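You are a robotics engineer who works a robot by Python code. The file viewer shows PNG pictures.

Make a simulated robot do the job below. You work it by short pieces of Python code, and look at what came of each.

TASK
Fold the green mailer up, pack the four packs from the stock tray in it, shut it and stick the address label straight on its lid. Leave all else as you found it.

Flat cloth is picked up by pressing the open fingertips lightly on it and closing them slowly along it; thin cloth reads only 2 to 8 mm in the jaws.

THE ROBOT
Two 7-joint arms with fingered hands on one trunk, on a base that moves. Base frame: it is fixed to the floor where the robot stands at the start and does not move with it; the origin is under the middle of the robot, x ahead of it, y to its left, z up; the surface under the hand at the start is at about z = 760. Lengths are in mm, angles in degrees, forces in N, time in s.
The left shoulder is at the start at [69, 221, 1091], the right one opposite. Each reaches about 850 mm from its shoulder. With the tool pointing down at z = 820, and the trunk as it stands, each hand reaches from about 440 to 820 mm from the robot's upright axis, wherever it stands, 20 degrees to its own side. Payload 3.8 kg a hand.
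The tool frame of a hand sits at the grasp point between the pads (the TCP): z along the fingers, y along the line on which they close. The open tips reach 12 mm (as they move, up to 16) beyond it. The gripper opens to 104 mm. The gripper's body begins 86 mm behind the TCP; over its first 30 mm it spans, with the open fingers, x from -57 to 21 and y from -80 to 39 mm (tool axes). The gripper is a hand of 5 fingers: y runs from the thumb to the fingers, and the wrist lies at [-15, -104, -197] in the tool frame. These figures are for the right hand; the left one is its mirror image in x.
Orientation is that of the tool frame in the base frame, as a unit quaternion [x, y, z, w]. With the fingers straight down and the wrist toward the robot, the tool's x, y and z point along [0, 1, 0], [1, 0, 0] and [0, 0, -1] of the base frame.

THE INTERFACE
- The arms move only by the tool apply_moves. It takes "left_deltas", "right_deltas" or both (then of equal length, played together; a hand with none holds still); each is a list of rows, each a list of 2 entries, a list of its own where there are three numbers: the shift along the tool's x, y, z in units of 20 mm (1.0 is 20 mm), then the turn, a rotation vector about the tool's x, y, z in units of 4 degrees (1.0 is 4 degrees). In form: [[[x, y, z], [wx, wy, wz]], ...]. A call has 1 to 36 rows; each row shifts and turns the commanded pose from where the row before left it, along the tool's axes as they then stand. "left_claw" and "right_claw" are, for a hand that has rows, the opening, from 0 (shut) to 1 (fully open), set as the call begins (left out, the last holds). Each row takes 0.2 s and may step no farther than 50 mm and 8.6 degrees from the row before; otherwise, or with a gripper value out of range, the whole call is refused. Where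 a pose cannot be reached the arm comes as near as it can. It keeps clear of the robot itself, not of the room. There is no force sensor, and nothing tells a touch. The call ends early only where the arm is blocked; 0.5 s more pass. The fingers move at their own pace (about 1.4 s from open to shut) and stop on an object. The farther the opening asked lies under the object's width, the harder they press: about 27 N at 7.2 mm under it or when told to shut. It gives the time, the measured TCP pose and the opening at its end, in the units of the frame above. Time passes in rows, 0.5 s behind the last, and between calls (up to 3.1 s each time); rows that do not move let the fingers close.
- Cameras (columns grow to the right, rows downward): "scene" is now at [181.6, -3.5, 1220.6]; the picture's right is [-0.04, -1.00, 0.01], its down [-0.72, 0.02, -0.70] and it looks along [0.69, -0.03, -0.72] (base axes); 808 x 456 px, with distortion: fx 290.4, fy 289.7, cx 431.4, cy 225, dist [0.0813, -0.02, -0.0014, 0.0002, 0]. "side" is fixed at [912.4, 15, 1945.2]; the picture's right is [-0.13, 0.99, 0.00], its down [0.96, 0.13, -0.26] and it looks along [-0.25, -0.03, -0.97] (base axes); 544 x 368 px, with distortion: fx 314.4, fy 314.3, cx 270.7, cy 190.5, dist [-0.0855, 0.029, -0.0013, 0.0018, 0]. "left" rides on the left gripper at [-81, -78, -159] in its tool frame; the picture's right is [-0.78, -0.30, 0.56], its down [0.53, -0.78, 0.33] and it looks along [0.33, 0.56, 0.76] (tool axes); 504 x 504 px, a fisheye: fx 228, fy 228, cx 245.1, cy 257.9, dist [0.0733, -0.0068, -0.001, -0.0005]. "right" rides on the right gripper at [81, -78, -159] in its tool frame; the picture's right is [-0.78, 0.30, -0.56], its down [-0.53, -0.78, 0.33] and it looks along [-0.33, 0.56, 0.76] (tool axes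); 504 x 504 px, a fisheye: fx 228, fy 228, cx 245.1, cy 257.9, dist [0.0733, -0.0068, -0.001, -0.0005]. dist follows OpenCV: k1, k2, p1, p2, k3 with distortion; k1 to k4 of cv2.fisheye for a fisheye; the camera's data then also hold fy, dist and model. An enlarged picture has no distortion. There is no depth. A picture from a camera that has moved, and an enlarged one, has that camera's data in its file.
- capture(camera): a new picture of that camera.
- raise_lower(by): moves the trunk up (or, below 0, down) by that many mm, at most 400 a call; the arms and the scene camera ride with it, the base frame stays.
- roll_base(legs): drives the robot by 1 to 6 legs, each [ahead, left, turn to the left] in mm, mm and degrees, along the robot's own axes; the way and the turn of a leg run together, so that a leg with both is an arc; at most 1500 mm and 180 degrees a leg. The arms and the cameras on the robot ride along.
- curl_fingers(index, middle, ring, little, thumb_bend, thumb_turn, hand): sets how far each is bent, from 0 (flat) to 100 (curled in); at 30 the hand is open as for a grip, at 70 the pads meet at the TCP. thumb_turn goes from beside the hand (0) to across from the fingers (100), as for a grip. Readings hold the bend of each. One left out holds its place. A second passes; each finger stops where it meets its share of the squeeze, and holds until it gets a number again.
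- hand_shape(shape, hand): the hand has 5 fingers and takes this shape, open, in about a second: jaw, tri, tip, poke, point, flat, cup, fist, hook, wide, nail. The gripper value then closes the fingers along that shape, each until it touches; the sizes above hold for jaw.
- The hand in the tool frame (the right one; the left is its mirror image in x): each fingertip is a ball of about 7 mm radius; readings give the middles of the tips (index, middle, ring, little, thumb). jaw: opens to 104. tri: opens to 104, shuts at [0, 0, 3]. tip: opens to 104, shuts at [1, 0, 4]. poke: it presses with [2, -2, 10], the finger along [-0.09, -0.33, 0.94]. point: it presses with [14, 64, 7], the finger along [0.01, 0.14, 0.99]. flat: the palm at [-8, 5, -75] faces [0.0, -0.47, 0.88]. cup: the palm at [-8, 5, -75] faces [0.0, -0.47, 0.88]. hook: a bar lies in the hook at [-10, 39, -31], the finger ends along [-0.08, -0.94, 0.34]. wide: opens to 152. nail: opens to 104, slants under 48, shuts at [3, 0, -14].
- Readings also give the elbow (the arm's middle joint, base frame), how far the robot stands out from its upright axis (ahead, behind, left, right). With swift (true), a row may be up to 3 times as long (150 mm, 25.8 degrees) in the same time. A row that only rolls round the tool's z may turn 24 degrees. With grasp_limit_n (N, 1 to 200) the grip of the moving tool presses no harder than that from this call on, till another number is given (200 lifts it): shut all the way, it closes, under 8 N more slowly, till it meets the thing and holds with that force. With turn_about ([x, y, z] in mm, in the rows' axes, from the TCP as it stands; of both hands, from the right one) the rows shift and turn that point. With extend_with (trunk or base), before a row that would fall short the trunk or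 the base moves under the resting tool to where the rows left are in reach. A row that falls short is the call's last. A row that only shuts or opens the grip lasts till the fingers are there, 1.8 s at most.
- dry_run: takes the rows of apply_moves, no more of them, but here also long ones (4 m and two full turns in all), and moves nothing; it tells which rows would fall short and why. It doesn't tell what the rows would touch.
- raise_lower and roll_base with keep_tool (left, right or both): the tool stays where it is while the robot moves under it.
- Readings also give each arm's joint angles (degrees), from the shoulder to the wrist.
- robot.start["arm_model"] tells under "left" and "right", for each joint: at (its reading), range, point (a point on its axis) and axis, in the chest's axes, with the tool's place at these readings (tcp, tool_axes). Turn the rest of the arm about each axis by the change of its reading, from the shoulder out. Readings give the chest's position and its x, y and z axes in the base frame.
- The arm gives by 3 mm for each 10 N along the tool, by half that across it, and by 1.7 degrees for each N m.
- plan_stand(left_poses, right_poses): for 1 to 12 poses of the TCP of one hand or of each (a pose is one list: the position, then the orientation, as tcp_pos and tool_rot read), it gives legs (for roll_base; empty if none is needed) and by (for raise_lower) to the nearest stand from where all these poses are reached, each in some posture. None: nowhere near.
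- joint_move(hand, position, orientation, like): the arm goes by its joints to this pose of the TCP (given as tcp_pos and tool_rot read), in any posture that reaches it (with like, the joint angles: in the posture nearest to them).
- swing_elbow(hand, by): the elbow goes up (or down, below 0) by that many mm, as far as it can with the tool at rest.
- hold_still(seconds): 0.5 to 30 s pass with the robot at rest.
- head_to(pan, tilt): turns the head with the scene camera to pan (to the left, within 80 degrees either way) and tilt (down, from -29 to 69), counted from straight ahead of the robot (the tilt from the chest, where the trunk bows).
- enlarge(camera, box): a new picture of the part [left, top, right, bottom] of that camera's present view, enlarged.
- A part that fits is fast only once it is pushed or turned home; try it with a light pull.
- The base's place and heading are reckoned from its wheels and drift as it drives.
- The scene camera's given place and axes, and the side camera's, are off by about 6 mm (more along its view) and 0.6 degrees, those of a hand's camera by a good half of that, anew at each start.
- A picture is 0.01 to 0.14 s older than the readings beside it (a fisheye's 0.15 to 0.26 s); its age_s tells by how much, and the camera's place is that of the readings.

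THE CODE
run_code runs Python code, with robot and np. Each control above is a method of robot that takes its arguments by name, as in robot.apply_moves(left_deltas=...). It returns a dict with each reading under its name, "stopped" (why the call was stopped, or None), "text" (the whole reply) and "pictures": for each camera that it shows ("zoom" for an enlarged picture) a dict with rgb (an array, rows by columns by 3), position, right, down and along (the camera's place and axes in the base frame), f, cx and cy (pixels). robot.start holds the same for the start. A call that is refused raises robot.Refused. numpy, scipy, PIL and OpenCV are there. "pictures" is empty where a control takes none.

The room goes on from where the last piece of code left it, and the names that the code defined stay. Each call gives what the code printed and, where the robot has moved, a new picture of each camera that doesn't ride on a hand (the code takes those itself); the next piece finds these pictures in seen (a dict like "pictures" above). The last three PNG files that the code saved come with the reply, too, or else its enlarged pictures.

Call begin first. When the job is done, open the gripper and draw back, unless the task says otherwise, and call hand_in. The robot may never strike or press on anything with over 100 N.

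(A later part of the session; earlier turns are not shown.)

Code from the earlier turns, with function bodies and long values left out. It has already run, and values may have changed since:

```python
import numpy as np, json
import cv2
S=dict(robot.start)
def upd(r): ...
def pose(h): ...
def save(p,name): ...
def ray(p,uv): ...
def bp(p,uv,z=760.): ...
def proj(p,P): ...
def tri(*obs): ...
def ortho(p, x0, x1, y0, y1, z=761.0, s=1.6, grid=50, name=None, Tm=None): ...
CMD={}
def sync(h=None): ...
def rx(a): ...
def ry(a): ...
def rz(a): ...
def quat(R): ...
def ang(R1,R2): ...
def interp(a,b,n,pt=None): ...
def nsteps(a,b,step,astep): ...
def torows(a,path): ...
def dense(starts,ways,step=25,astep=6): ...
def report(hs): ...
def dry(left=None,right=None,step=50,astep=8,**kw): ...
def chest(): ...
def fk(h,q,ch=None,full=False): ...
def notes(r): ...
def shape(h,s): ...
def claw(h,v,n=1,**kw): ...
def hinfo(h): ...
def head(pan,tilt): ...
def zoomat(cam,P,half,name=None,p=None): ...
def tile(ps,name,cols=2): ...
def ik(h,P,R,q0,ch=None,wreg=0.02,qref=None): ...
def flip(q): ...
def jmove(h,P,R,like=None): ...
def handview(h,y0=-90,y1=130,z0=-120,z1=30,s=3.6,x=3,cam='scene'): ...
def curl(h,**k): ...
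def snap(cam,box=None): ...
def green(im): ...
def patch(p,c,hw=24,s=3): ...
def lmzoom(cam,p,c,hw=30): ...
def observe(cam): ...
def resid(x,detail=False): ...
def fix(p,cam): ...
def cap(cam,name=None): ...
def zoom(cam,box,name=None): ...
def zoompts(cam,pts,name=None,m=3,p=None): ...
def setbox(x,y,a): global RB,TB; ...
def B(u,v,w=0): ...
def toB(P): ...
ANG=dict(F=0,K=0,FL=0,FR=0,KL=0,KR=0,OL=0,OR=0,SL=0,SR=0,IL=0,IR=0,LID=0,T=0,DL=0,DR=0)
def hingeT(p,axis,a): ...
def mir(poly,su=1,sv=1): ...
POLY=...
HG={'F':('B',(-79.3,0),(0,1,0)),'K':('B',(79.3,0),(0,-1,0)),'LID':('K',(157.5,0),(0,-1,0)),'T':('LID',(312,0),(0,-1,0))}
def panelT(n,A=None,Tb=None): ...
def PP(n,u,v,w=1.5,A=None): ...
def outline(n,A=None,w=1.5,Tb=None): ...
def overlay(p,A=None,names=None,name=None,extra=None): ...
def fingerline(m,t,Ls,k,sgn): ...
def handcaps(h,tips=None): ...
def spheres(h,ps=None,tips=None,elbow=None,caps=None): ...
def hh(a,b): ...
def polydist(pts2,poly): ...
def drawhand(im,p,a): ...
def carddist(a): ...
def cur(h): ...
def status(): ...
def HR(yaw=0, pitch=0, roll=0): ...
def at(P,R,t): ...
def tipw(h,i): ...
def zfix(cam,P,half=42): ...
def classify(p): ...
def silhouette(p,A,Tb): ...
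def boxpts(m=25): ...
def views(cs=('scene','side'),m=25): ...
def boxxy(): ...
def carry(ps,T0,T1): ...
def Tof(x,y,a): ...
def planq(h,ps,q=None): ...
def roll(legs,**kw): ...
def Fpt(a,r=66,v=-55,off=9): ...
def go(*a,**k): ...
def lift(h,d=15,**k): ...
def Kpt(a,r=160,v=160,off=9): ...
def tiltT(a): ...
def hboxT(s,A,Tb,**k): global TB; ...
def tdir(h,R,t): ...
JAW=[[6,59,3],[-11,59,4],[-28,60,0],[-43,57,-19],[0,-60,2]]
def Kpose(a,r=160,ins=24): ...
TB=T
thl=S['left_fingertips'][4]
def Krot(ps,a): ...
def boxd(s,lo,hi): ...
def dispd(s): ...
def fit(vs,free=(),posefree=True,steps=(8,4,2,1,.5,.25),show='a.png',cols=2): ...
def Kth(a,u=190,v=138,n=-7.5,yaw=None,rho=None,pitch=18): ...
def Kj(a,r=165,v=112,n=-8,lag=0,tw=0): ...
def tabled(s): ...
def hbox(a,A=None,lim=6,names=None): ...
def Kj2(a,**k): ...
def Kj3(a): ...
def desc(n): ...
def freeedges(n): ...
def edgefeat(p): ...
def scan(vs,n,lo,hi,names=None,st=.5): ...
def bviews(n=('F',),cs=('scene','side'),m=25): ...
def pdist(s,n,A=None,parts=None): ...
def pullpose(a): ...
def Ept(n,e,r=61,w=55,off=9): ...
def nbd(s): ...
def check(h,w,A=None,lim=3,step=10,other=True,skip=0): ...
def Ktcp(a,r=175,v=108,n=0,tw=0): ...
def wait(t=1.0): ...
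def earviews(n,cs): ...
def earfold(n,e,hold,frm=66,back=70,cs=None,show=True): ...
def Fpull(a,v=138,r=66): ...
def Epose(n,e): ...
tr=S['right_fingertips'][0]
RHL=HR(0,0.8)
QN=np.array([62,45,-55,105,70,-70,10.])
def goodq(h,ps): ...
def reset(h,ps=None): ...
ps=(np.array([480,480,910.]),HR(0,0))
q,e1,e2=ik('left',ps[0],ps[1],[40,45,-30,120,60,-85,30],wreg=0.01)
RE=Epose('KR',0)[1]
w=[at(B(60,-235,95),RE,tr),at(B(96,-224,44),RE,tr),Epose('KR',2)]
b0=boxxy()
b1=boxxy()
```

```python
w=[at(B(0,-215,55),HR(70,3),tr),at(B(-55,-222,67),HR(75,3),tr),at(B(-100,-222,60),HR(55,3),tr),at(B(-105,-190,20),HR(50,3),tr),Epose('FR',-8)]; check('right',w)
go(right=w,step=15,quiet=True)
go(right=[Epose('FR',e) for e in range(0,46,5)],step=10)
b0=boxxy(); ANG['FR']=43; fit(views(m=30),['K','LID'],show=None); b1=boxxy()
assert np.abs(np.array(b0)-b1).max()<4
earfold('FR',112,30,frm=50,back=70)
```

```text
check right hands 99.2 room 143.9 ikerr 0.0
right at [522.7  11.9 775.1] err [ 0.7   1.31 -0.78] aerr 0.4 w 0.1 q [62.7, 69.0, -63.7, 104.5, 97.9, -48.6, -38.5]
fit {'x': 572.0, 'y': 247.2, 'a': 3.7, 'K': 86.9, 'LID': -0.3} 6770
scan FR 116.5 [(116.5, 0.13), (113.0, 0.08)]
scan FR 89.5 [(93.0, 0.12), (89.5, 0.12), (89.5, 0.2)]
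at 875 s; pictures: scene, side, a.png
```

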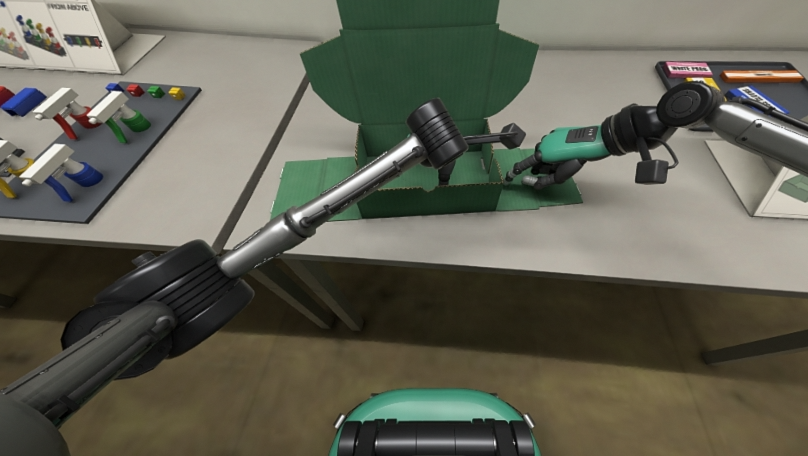

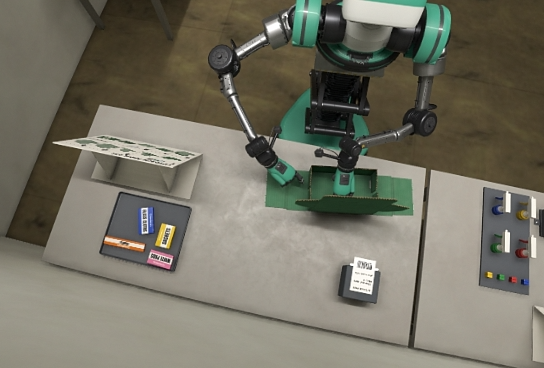

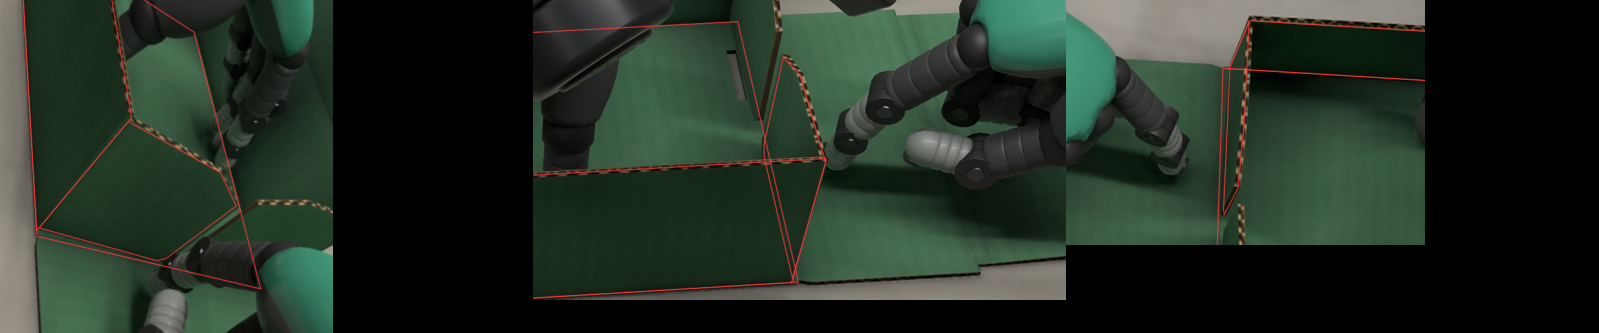

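```python
w=[at(B(-30,-200,40),HR(70,3),tr),(B(-20,-330,130),HR(70,10))]; check('right',w); go(right=w,quiet=True)
lift('left',10,step=5)
w=[(B(-1,-25,30),RHL),(B(-3,-25,115),RHL),(B(-79,-45,130),RHL)]; check('left',w); go(left=w,quiet=True)
shape('left','tip'); claw('left',0.3)
shape('right','nail'); claw('right',0.25); wait(1.5); curl('right',index=100); wait(2.5); hinfo('left'); hinfo('right'); th=S['right_fingertips'][4]
fit(views(m=30),['K','LID'],show=None)
def Wpt(sv,o,phi=0,r=65,u=-15,off=9):
    n='L' if sv>0 else 'R'; A=dict(ANG); A['O'+n]=o; A['S'+n]=phi/2; A['I'+n]=phi/2
    return PP('I'+n,u,sv*(210.7+r),1.5-off,A),A
def Wpose(sv,o,phi=0,pitch=22,yaw=88,**k):
    P,A=Wpt(sv,o,phi,**k); return at(P,HR(-sv*yaw,pitch),thl if sv>0 else th),A
holdL=(B(0,38,4),HR(-25,0.8)); JL=np.array(JAW)*[-1,1,1]; sh=spheres('left',(holdL[0]+[0,0,8],holdL[1]),tips=JL,elbow=planq('left',holdL)[1]); print(hbox(sh,lim=8))
q=None
for o,phi in((8,10),(30,15),(60,15),(80,15),(90,20),(90,45),(90,70),(90,85)):
    ps,A=Wpose(-1,o,phi); q,el,e=planq('right',ps,q); s=spheres('right',ps,elbow=el); print(o,phi,q,round(e,1),hbox(s,A,lim=6),hh(s,sh),carddist(s)[0])
```

```text
check right hands 84.2 room 101.4 ikerr 0.0
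check left hands 143.7 room 179.9 ikerr 0.0
left tip w 31.0 bend [57.0, 93.0, 95.0, 96.0, 57.0, 100.0] tips [[-0.4, 22.5, 3.7], [9.0, -4.2, -47.0], [25.2, -7.7, -54.9], [35.6, -8.0, -62.1], [-0.5, -23.8, 2.5]]
right fingers w 30.9 bend [100.0, 93.0, 95.0, 96.0, 50.0, 99.0] tips [[6.7, -4.2, -58.0], [-8.7, -4.2, -47.3], [-25.2, -6.9, -56.5], [-36.2, -7.5, -62.5], [2.5, -21.2, -14.7]]
fit {'x': 572.2, 'y': 247.2, 'a': 3.8, 'K': 86.0, 'LID': 1.1} 7333
B:th2 -2, B:mid2 -1, B:idx2 -0, K:lit2 3, K:ring2 5, K:lit1 6, table:th2 2
8 10 [ 65.26  45.56 -53.35  58.11 123.92 -83.61 -93.26] 0.0 IR:th2 -1 (233.5, 'mid0', 'idx0') 109.4
30 15 [ 68.2   48.46 -52.46  67.74 124.36 -82.34 -83.77] 0.0 IR:th2 -0 (205.2, 'idx0', 'cam') 133.8
60 15 [ 71.87  47.38 -52.8   77.17 122.93 -78.02 -72.32] 0.0 IR:th2 -0 (147.3, 'idx0', 'cam') 193.6
80 15 [ 73.66  44.15 -54.26  81.27 120.51 -73.8  -65.98] 0.0 IR:th2 -1 (107.4, 'idx0', 'cam') 231.6
90 20 [ 74.21  41.47 -55.64  82.74 118.56 -70.88 -63.02] 0.0 IR:th2 -1 (85.4, 'idx0', 'cam') 249.1
90 45 [ 73.72  38.84 -57.18  83.13 116.6  -67.95 -61.8 ] 0.0 IR:th2 -1 (70.3, 'idx0', 'cam') 252.3
90 70 [ 72.24  36.58 -58.65  82.49 114.97 -65.3  -62.4 ] 0.0 IR:th2 -1 (50.4, 'mid0', 'palm') 253.0
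90 85 [ 70.9   35.53 -59.21  81.65 114.21 -64.11 -63.6 ] 0.0 IR:th2 -0, IR:th1 2 (34.8, 'mid0', 'palm') 253.1
at 894 s; pictures: scene, side, 1064_zoom.png, 1066_zoom.png
```

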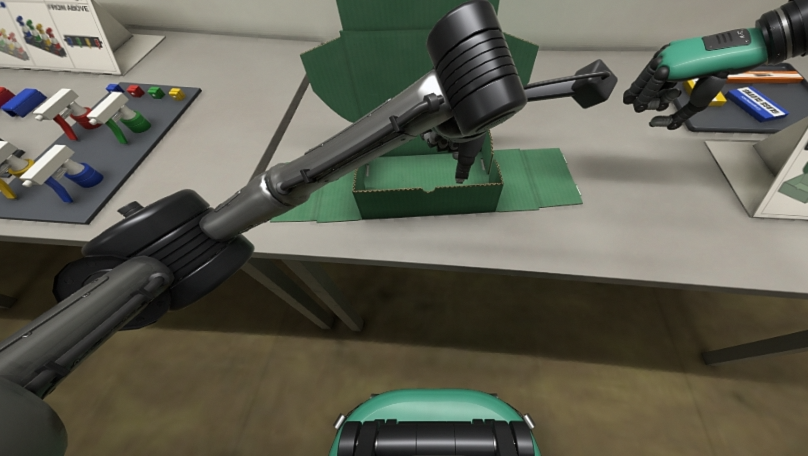

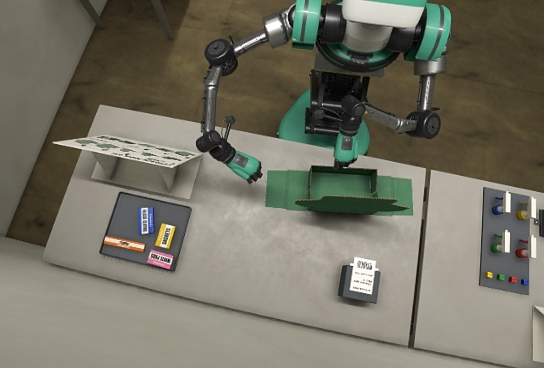

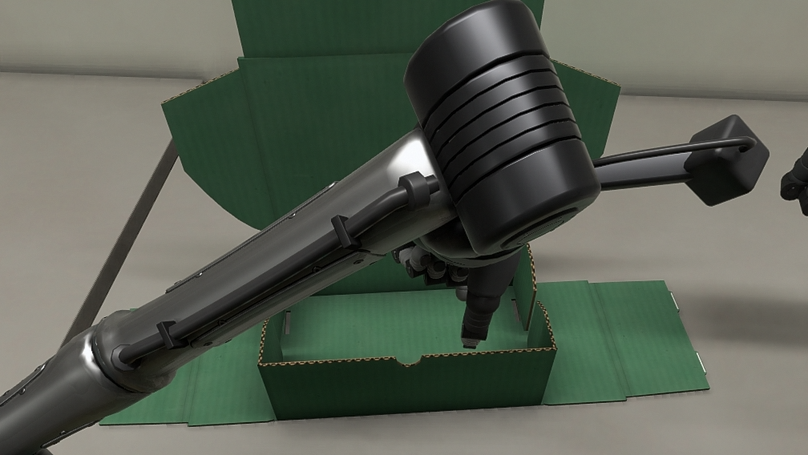

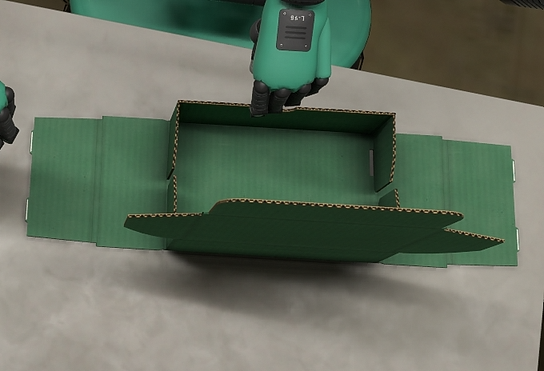

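```python
RW=HR(88,22)
go(right=[at(B(-15,-325,60),RW,th)],quiet=True)
go(left=(B(-78.5,-45,66),RHL),step=10)
claw('left',0.0,grasp_limit_n=20); wait(.5); hinfo('left')
l0=CMD['left']
def backT(a): return TB@hingeT([80,0,-1],(0,1,0),a)
go(left=[carry(l0,TB,backT(a)) for a in(4,8,12,16)],step=5,astep=2)
T=TB.copy(); Tt=backT(16)
P=[B(u,v,w) for u in(-90,100) for v in(-310,-110) for w in(0,70)]
vs=[zoompts(c,P) for c in('scene','right','side')]
TB=Tt; tile([cv2.resize(overlay(p),None,fx=.75,fy=.75,interpolation=cv2.INTER_AREA) for p in vs],'a.png',3); TB=T
```

```text
left at [496.  198.9 828.5] err [-0.92  1.77  1.5 ] aerr 0.2 w 31.0 q [61.9, 15.3, -65.2, 111.5, 17.2, -104.4, 71.4]
left tip w 0.5 bend [71.0, 97.0, 99.0, 100.0, 68.0, 100.0] tips [[-1.8, 2.3, 2.9], [9.4, -4.2, -54.3], [24.9, -7.4, -60.9], [35.9, -6.9, -67.0], [0.3, -7.8, 1.8]]
left at [520.6 199.5 867.4] err [-0.87  0.73 -0.69] aerr 0.3 w 0.4 q [74.2, 12.4, -60.6, 96.9, 41.5, -106.4, 67.6]
at 902 s; pictures: scene, side, a.png
```

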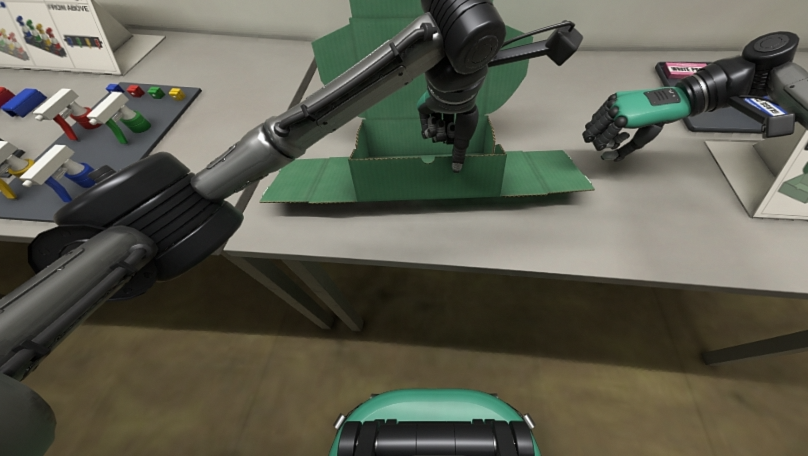

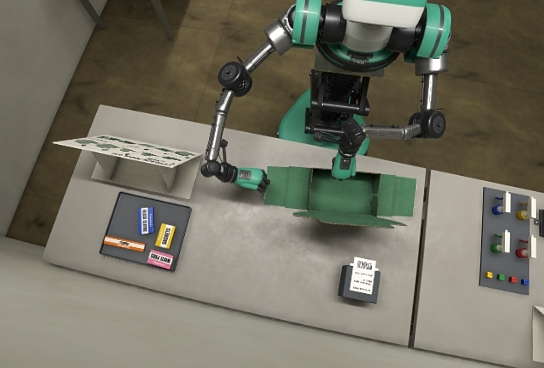

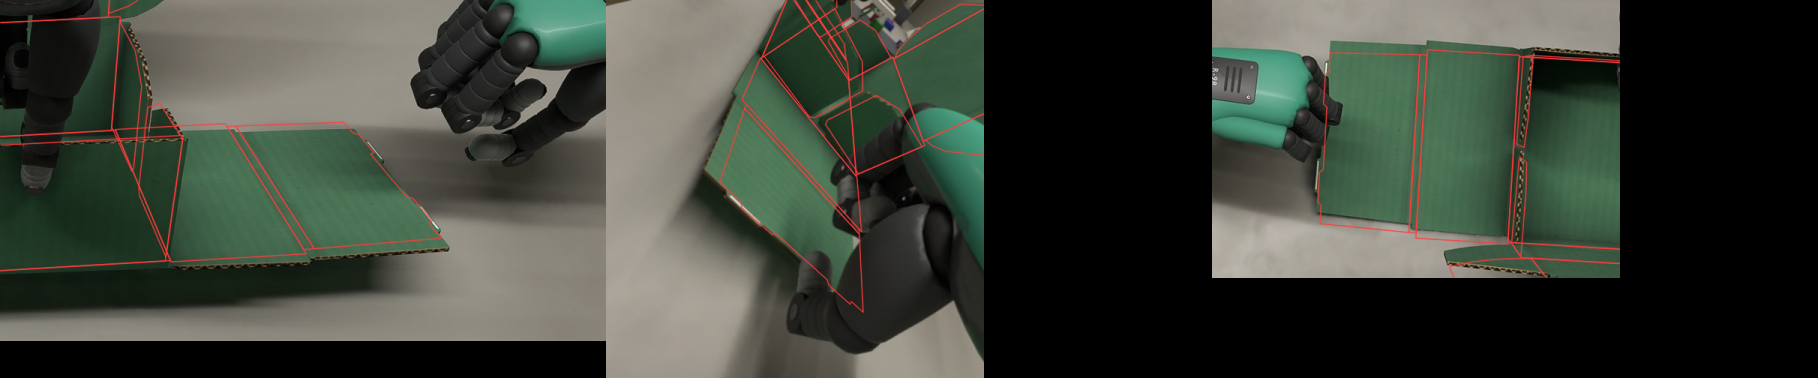

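```python
go(right=[at(B(-20,-305,50),RW,th),at(B(-20,-305,17),RW,th)],step=10)
i1=zoomat('right',tipw('right',4),70)
go(right=[at(B(-20,-274,16),RW,th)],step=5)
i2=zoomat('right',tipw('right',4),70)
go(left=[carry(l0,TB,backT(a)) for a in(12,8,4,1)],step=5,astep=2)
claw('left',0.35,grasp_limit_n=200); wait(.5)
i3=zoomat('right',tipw('right',4),70)
tile([cv2.resize(i['rgb'],None,fx=.75,fy=.75,interpolation=cv2.INTER_AREA) for i in(i1,i2,i3)],'a.png',3)
```

```text
right at [575.2 -31.  772.2] err [ 0.92  2.18 -0.11] aerr 0.2 w 30.9 q [65.6, 46.3, -53.8, 53.6, 125.0, -86.4, -97.5]
right at [571.4  -0.4 771.8] err [-0.82  1.84  0.49] aerr 0.3 w 30.9 q [63.6, 46.5, -53.4, 60.2, 124.2, -82.1, -93.6]
left at [498.3 197.  829.1] err [ 0.19 -0.21 -0.66] aerr 0.3 w 0.4 q [69.7, 18.0, -71.2, 111.1, 25.4, -101.9, 78.0]
at 910 s; pictures: scene, side, a.png
```

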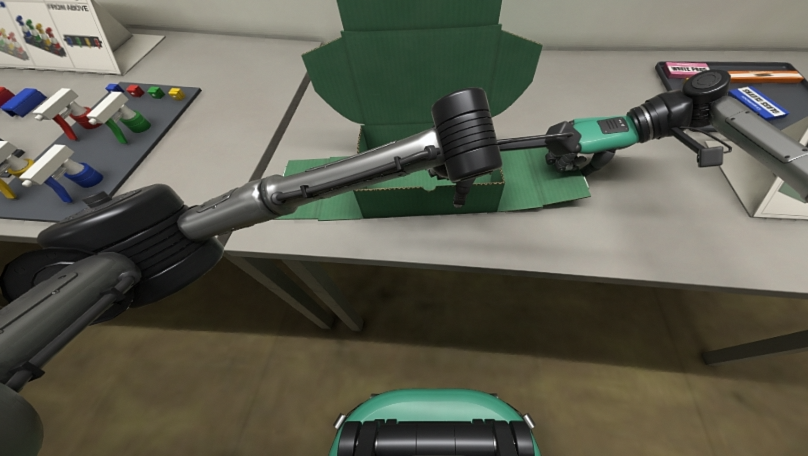

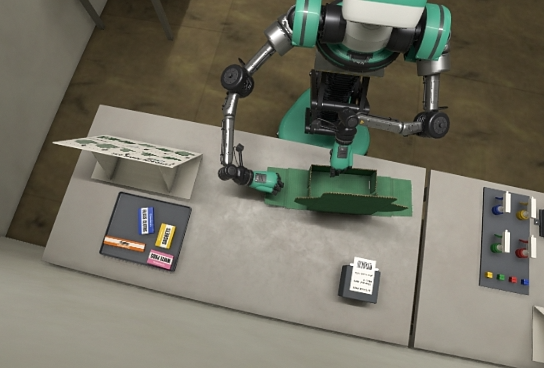

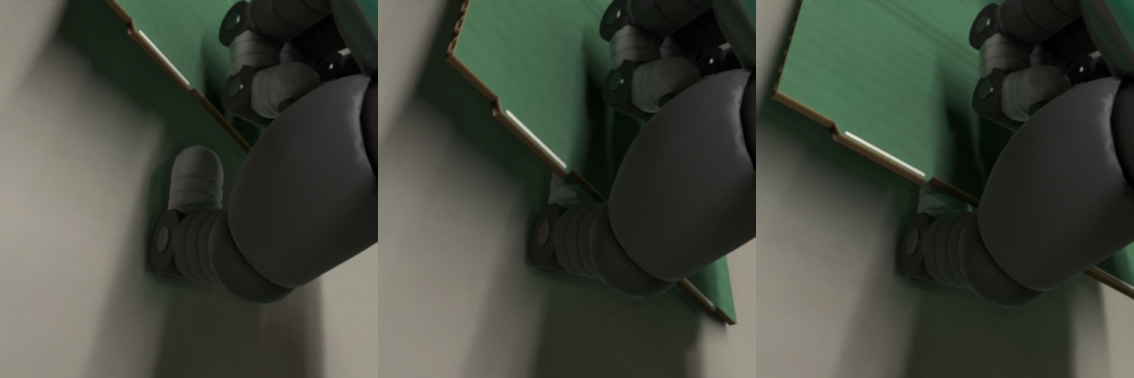

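```python
lift('left',60); go(left=(B(-40,50,135),HR(-25,0.8)),quiet=True)
shape('left','jaw'); claw('left',0.88); wait(2)
ANG.update(OR=7); fit(views(m=30),['K','OR'],show=None)
RHL=HR(-25,0.8)
w=[(B(-6,38,115),RHL),(B(-6,38,24),RHL)]; check('left',w); go(left=w,quiet=True); go(left=(B(-6,38,4),RHL),step=4)
fit(views(m=30),['K','OR','IR']); print(toB(tipw('right',4)))
```

```text
fit {'x': 572.8, 'y': 244.8, 'a': 2.7, 'K': 85.5, 'OR': 9.5} 9672
check left hands 227.0 room 142.2 ikerr 0.0
left at [565.6 282.2 773. ] err [ 0.67 -0.22  8.  ] aerr 0.5 w 91.4 q [61.1, 36.2, -63.2, 106.0, 34.9, -68.2, 40.8]
fit {'x': 572.2, 'y': 244.2, 'a': 2.7, 'K': 87.5, 'OR': 7.5, 'IR': 6.2} 8101
[ -14.89 -269.34   18.24]
at 920 s; pictures: scene, side, a.png
```

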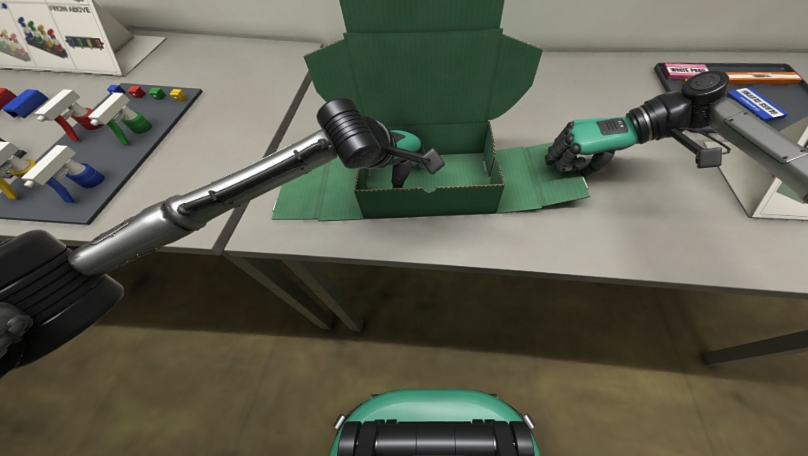

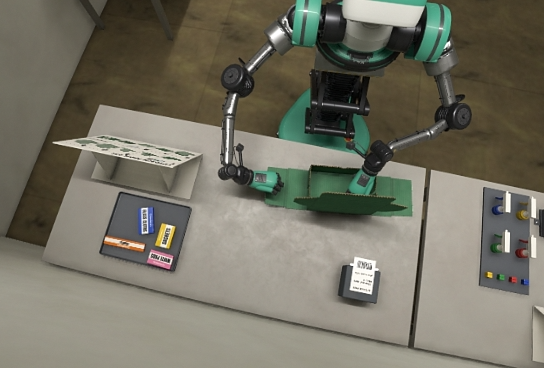

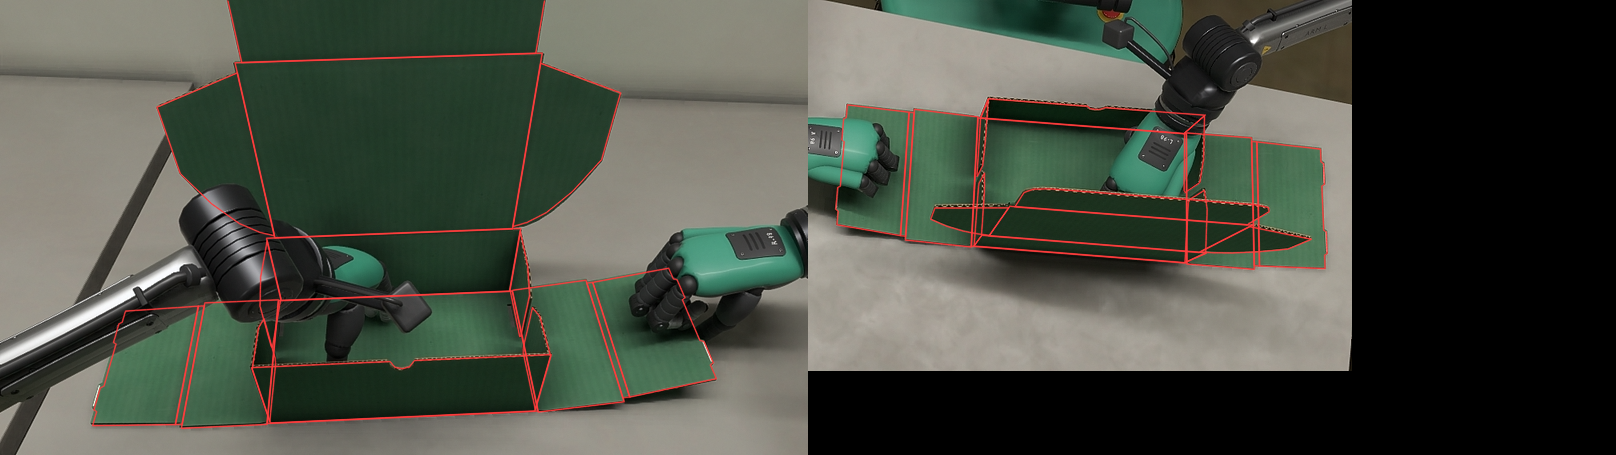

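```python
def wingviews(sv,cs=('scene','side')):
    return [zoompts(c,[B(u,sv*v,w) for u in(-90,90) for v in(30,290) for w in(0,150 if v<200 else 100)]+[B(0,sv*200,170)],m=0) for c in cs]
def wingfit(sv,o,phi,show='a.png',cs=('scene','side')):
    n='L' if sv>0 else 'R'; ANG['O'+n]=o; ANG['S'+n]=phi/2; ANG['I'+n]=phi/2
    vs=wingviews(sv,cs); fs=[edgefeat(p) for p in vs]; cl=[classify(p) for p in vs]
    fit(vs,['O'+n,'I'+n],posefree=False,show=None)
    phi=ANG['S'+n]+ANG['I'+n]; ANG['S'+n]=ANG['I'+n]=phi/2; print('o',ANG['O'+n],'phi',phi)
    if show: tile([overlay(p) for p in vs],show)
    return vs
go(right=[Wpose(-1,o,phi,r=61)[0] for o,phi in((10,10),(15,16),(22,21),(30,24))],step=8)
vs=wingfit(-1,30,24); report(['left'])
```

```text
right at [569.8  29.6 847.6] err [-1.24  2.32  3.33] aerr 0.5 w 31.7 q [67.7, 50.5, -53.1, 72.3, 125.2, -79.4, -81.7]
fit {'x': 572.2, 'y': 244.2, 'a': 2.7, 'OR': 35.0, 'IR': 2.5} 7467
o 35.0 phi 14.5
left at [565.3 282.7 773.3] err [0.37 0.28 8.3 ] aerr 0.5 w 91.8 q [61.1, 36.3, -63.1, 106.2, 34.7, -68.3, 40.9]
at 923 s; pictures: scene, side, a.png
```

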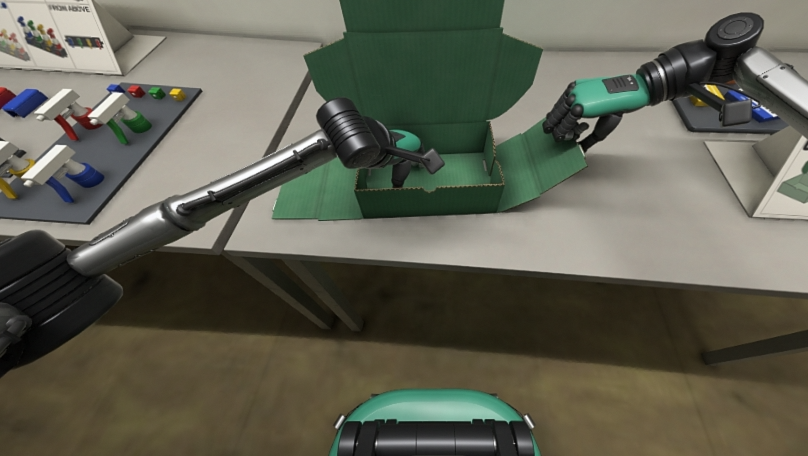

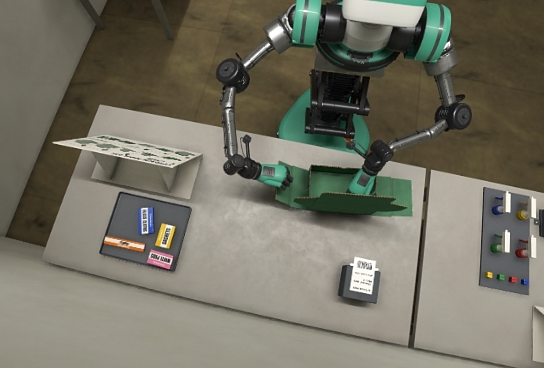

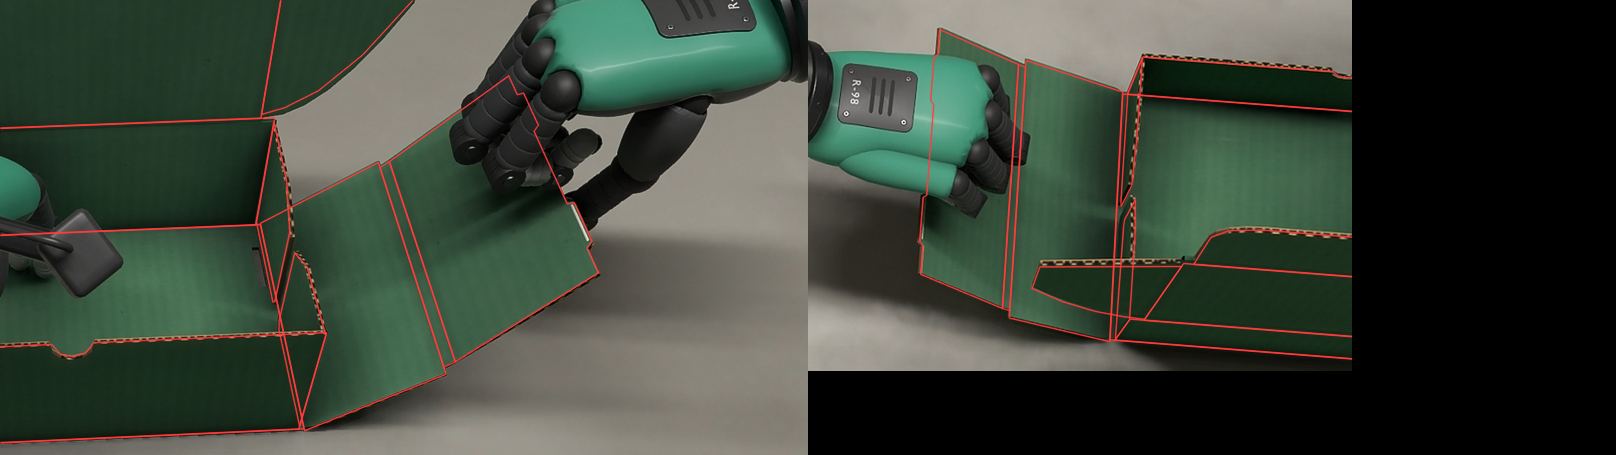

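```python
import inspect
print(ANG, TB)
status()
```

```text
{'F': 92.0, 'K': 87.45000000000002, 'FL': 90.0, 'FR': 89.5, 'KL': 87.5, 'KR': 91.0, 'OL': 0, 'OR': 35.0, 'SL': 0, 'SR': 7.25, 'IL': 0, 'IR': 7.25, 'LID': 1.0500000000000014, 'T': 1.75, 'DL': -2.0, 'DR': -0.5} [[  1.    -0.05   0.   572.25]
 [  0.05   1.     0.   244.25]
 [  0.     0.     1.   761.  ]
 [  0.     0.     0.     1.  ]]
hands (195.7, 'cam', 'idx0') card (143.5, 'wrist') L B:th2 -3, B:idx2 -1, B:mid2 -0, table:th2 1 R IR:th2 -2
at 923 s; pictures: none, as the robot has not moved
```

```python
cap('scene','s.png'); cap('side','t.png')
vs=wingviews(-1); tile([overlay(p) for p in vs],'a.png')
print(POLY.keys())
```

```text
dict_keys(['B', 'F', 'K', 'LID', 'T', 'FL', 'KL', 'DL', 'OL', 'SL', 'IL', 'FR', 'KR', 'DR', 'OR', 'SR', 'IR'])
at 923 s; pictures: s.png, t.png, a.png
```

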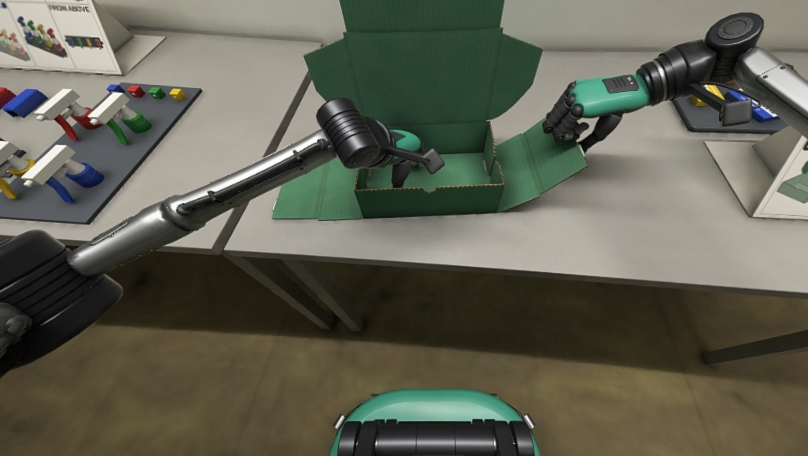

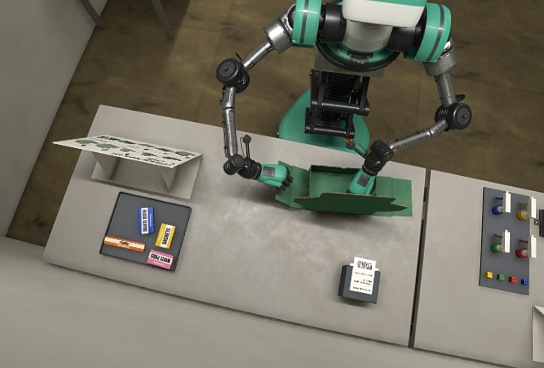

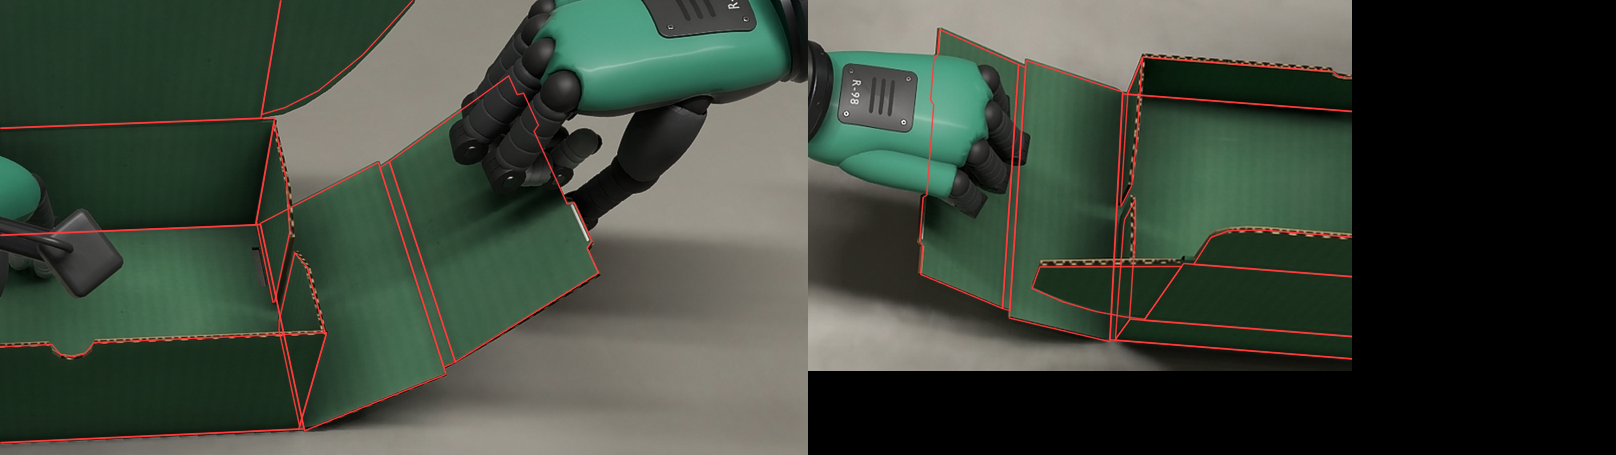

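```python
print(toB(tipw('right',4)), toB(Wpt(-1,35,14.5,r=61)[0]))
w=[Wpose(-1,o,phi,r=58)[0] for o,phi in[(40,18),(50,18),(60,18)]]
check('right',w,A=Wpose(-1,60,18)[1],skip=99)
print(hbox(spheres('right',w[-1],caps=handcaps('right')),Wpose(-1,60,18)[1],lim=10))
go(right=w,step=8)
vs=wingfit(-1,62,15)
```

```text
[ -15.19 -240.07   92.64] [ -15.   -241.35   91.23]
check right hands 147.6 room 147.9 ikerr 0.0
IR:th2 0, IR:ring1 1, IR:ring2 1
right at [567.2  83.3 887.2] err [-1.27  2.69  1.76] aerr 0.5 w 31.5 q [71.8, 49.0, -54.6, 79.9, 123.9, -75.1, -71.8]
fit {'x': 572.2, 'y': 244.2, 'a': 2.7, 'OR': 62.0, 'IR': 8.5} 6031
o 62.0 phi 16.0
at 925 s; pictures: scene, side, a.png
```

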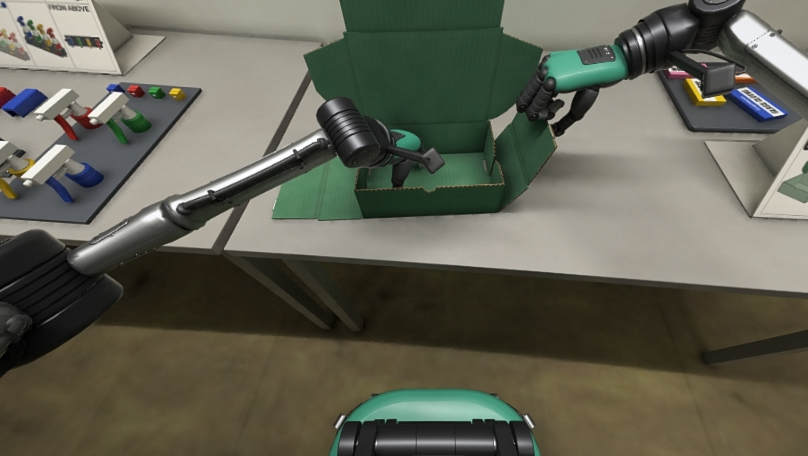

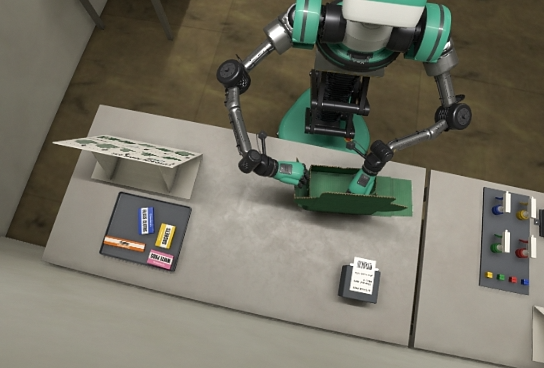

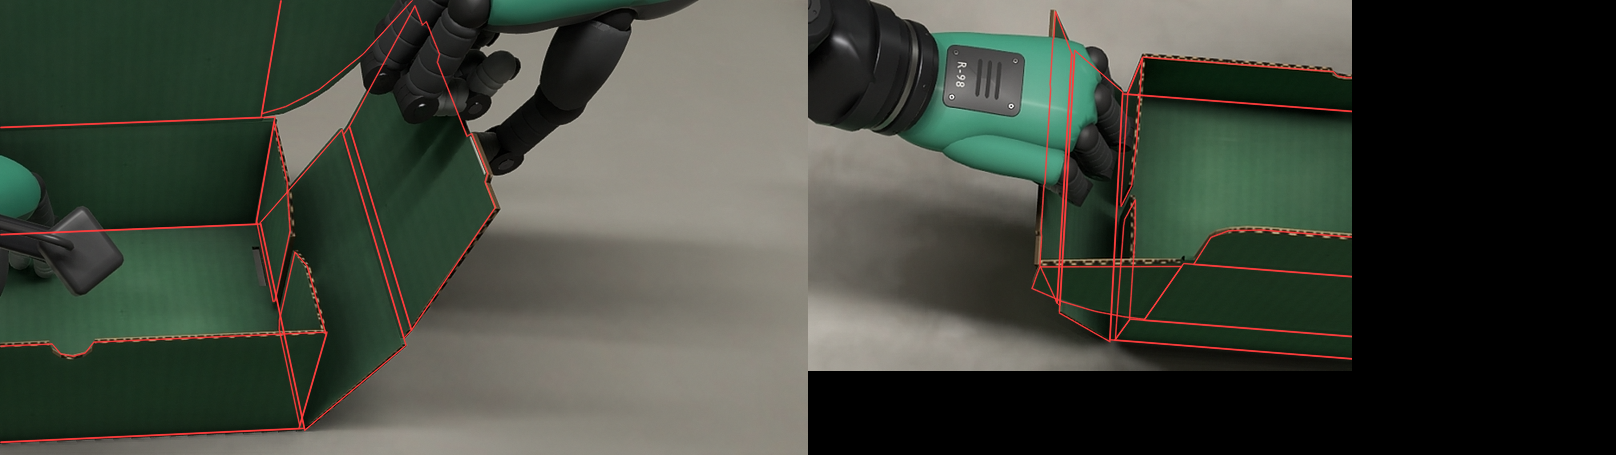

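```python
caps=handcaps('right')
for o,phi in[(70,18),(80,18),(88,20),(89,35),(89,50),(89,65),(89,80),(89,95)]:
    ps,A=Wpose(-1,o,phi,r=58)
    s=spheres('right',ps,caps=caps)
    print(o,phi,toB(ps[0]).round(0),hbox(s,A,lim=8),hh(s,cur('left')))
w=[Wpose(-1,o,phi,r=58)[0] for o,phi in[(70,18),(80,18)]]
go(right=w,step=8)
vs=wingfit(-1,82,15)
```

```text
70 18 [ -12. -140.  133.] IR:th2 0, IR:mid1 2, IR:ring1 2 (127.9, 'idx0', 'cam')
80 18 [ -12. -116.  138.] IR:th2 0, IR:mid1 1, IR:mid2 2 (109.6, 'idx0', 'cam')
88 20 [-12. -93. 138.] IR:th2 0, IR:mid1 2, IR:mid2 3 (94.6, 'idx0', 'cam')
89 35 [-12. -76. 133.] IR:th2 0, IR:mid1 7, IR:mid2 7 (84.0, 'idx0', 'cam')
89 50 [-12. -62. 125.] IR:th2 0 (76.7, 'mid0', 'palm')
89 65 [-12. -51. 113.] IR:th2 0 (60.7, 'mid0', 'palm')
89 80 [-12. -43.  99.] IR:th2 -0, IR:th1 5 (45.8, 'mid0', 'palm')
89 95 [-12. -39.  84.] IR:th1 -2, IR:th2 -0 (33.8, 'mid0', 'palm')
right at [564.9 132.  900.1] err [-1.28  3.69  1.09] aerr 0.5 w 31.4 q [73.1, 45.3, -55.2, 83.5, 120.5, -71.4, -65.5]
fit {'x': 572.2, 'y': 244.2, 'a': 2.7, 'OR': 81.8, 'IR': 10.2} 4434
o 81.75 phi 17.75
at 927 s; pictures: scene, side, a.png
```

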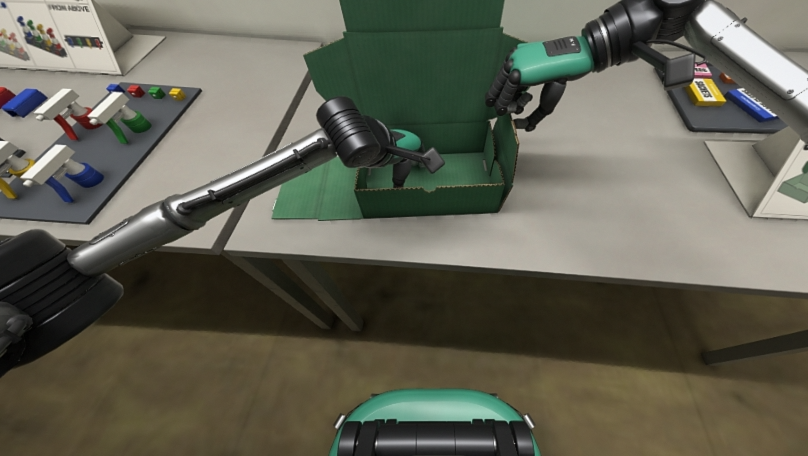

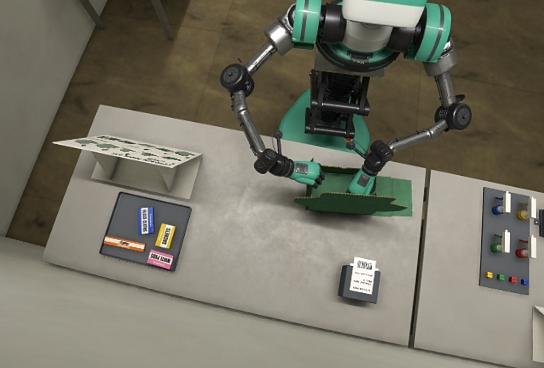

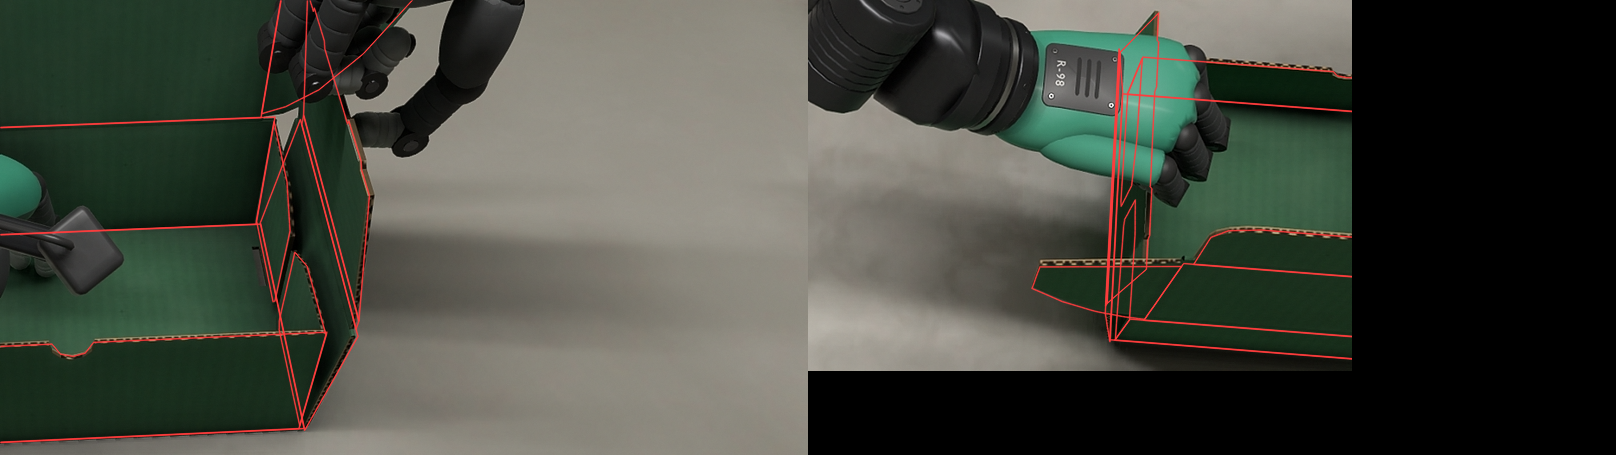

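```python
w=[Wpose(-1,o,phi,r=58)[0] for o,phi in[(88,20),(89,35),(89,50)]]
go(right=w,step=8)
vs=wingfit(-1,90,50)
```

```text
right at [561.5 185.5 888.2] err [-2.11  3.66  2.39] aerr 0.6 w 31.4 q [73.8, 40.5, -58.7, 84.7, 117.4, -66.0, -62.0]
fit {'x': 572.2, 'y': 244.2, 'a': 2.7, 'OR': 89.2, 'IR': 21.5} 3324
o 89.25 phi 46.5
at 930 s; pictures: scene, side, a.png
```

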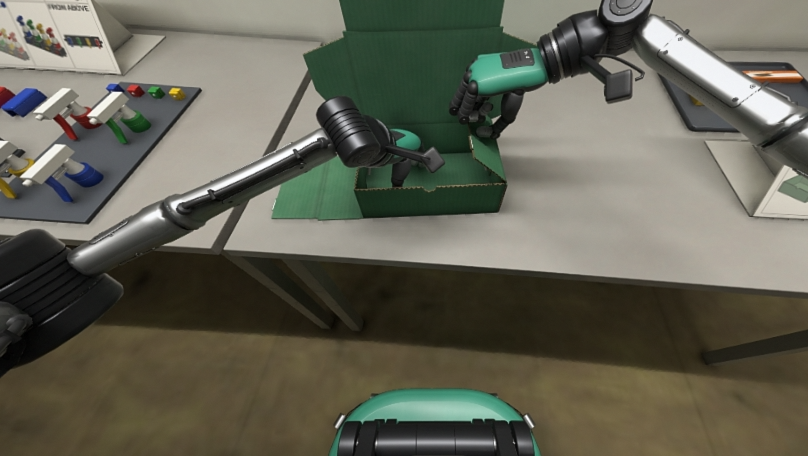

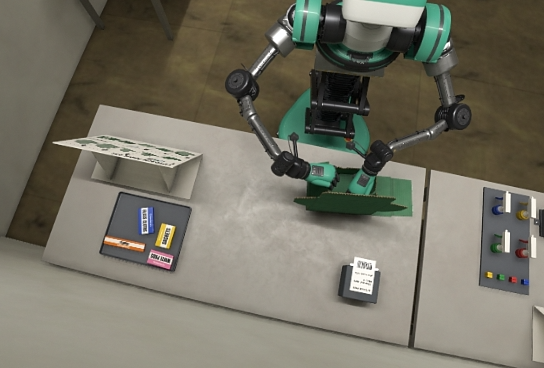

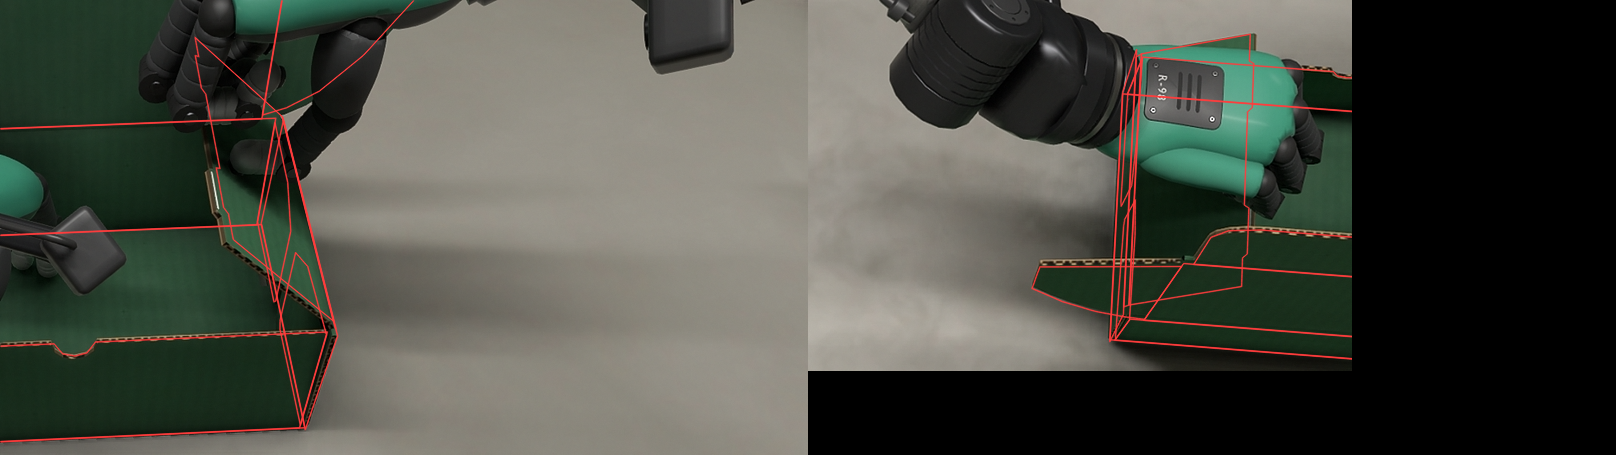

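```python
print(np.round(POLY['IR'],1)); print(np.round(POLY['F'],1)); print(HG)
w=[Wpose(-1,o,phi,r=58)[0] for o,phi in[(89,65),(89,80)]]
go(right=w,step=8)
vs=wingfit(-1,90,80,show=None)
p=cap('left'); 
z=zoompts('scene',[B(-90,-40,60),B(-60,-135,90),B(90,-130,90),B(-90,-135,0)],m=0)
tile([vs[0],vs[1],p,z],'a.png')
```

```text
[[ -76.  -210.7]
 [ -73.  -287. ]
 [ -57.  -287. ]
 [ -55.  -290. ]
 [ -29.  -290. ]
 [ -27.  -287. ]
 [  27.  -287. ]
 [  29.  -290. ]
 [  55.  -290. ]
 [  57.  -287. ]
 [  73.  -287. ]
 [  76.  -210.7]]
[[ -79.3 -123. ]
 [-156.5 -123. ]
 [-156.5  -10. ]
 [-149.    -6. ]
 [-147.     0. ]
 [-149.     6. ]
 [-156.5   10. ]
 [-156.5  123. ]
 [ -79.3  123. ]]
{'F': ('B', (-79.3, 0), (0, 1, 0)), 'K': ('B', (79.3, 0), (0, -1, 0)), 'LID': ('K', (157.5, 0), (0, -1, 0)), 'T': ('LID', (312, 0), (0, -1, 0)), 'FL': ('F', (0, 123), (1, 0, 0)), 'KL': ('K', (0, 123), (1, 0, 0)), 'DL': ('LID', (0, 115), (1, 0, 0)), 'OL': ('B', (0, 126), (1, 0, 0)), 'SL': ('OL', (0, 204.5), (1, 0, 0)), 'IL': ('SL', (0, 210.7), (1, 0, 0)), 'FR': ('F', (0, -123), (-1, 0, 0)), 'KR': ('K', (0, -123), (-1, 0, 0)), 'DR': ('LID', (0, -115), (-1, 0, 0)), 'OR': ('B', (0, -126), (-1, 0, 0)), 'SR': ('OR', (0, -204.5), (-1, 0, 0)), 'IR': ('SR', (0, -210.7), (-1, 0, 0))}
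right at [559.9 202.4 862.4] err [-2.81  1.85  2.38] aerr 0.5 w 30.9 q [71.7, 38.0, -59.7, 83.7, 115.3, -63.4, -62.9]
fit {'x': 572.2, 'y': 244.2, 'a': 2.7, 'OR': 89.2, 'IR': 32.8} 2445
o 89.25 phi 72.75
at 931 s; pictures: scene, side, a.png
```

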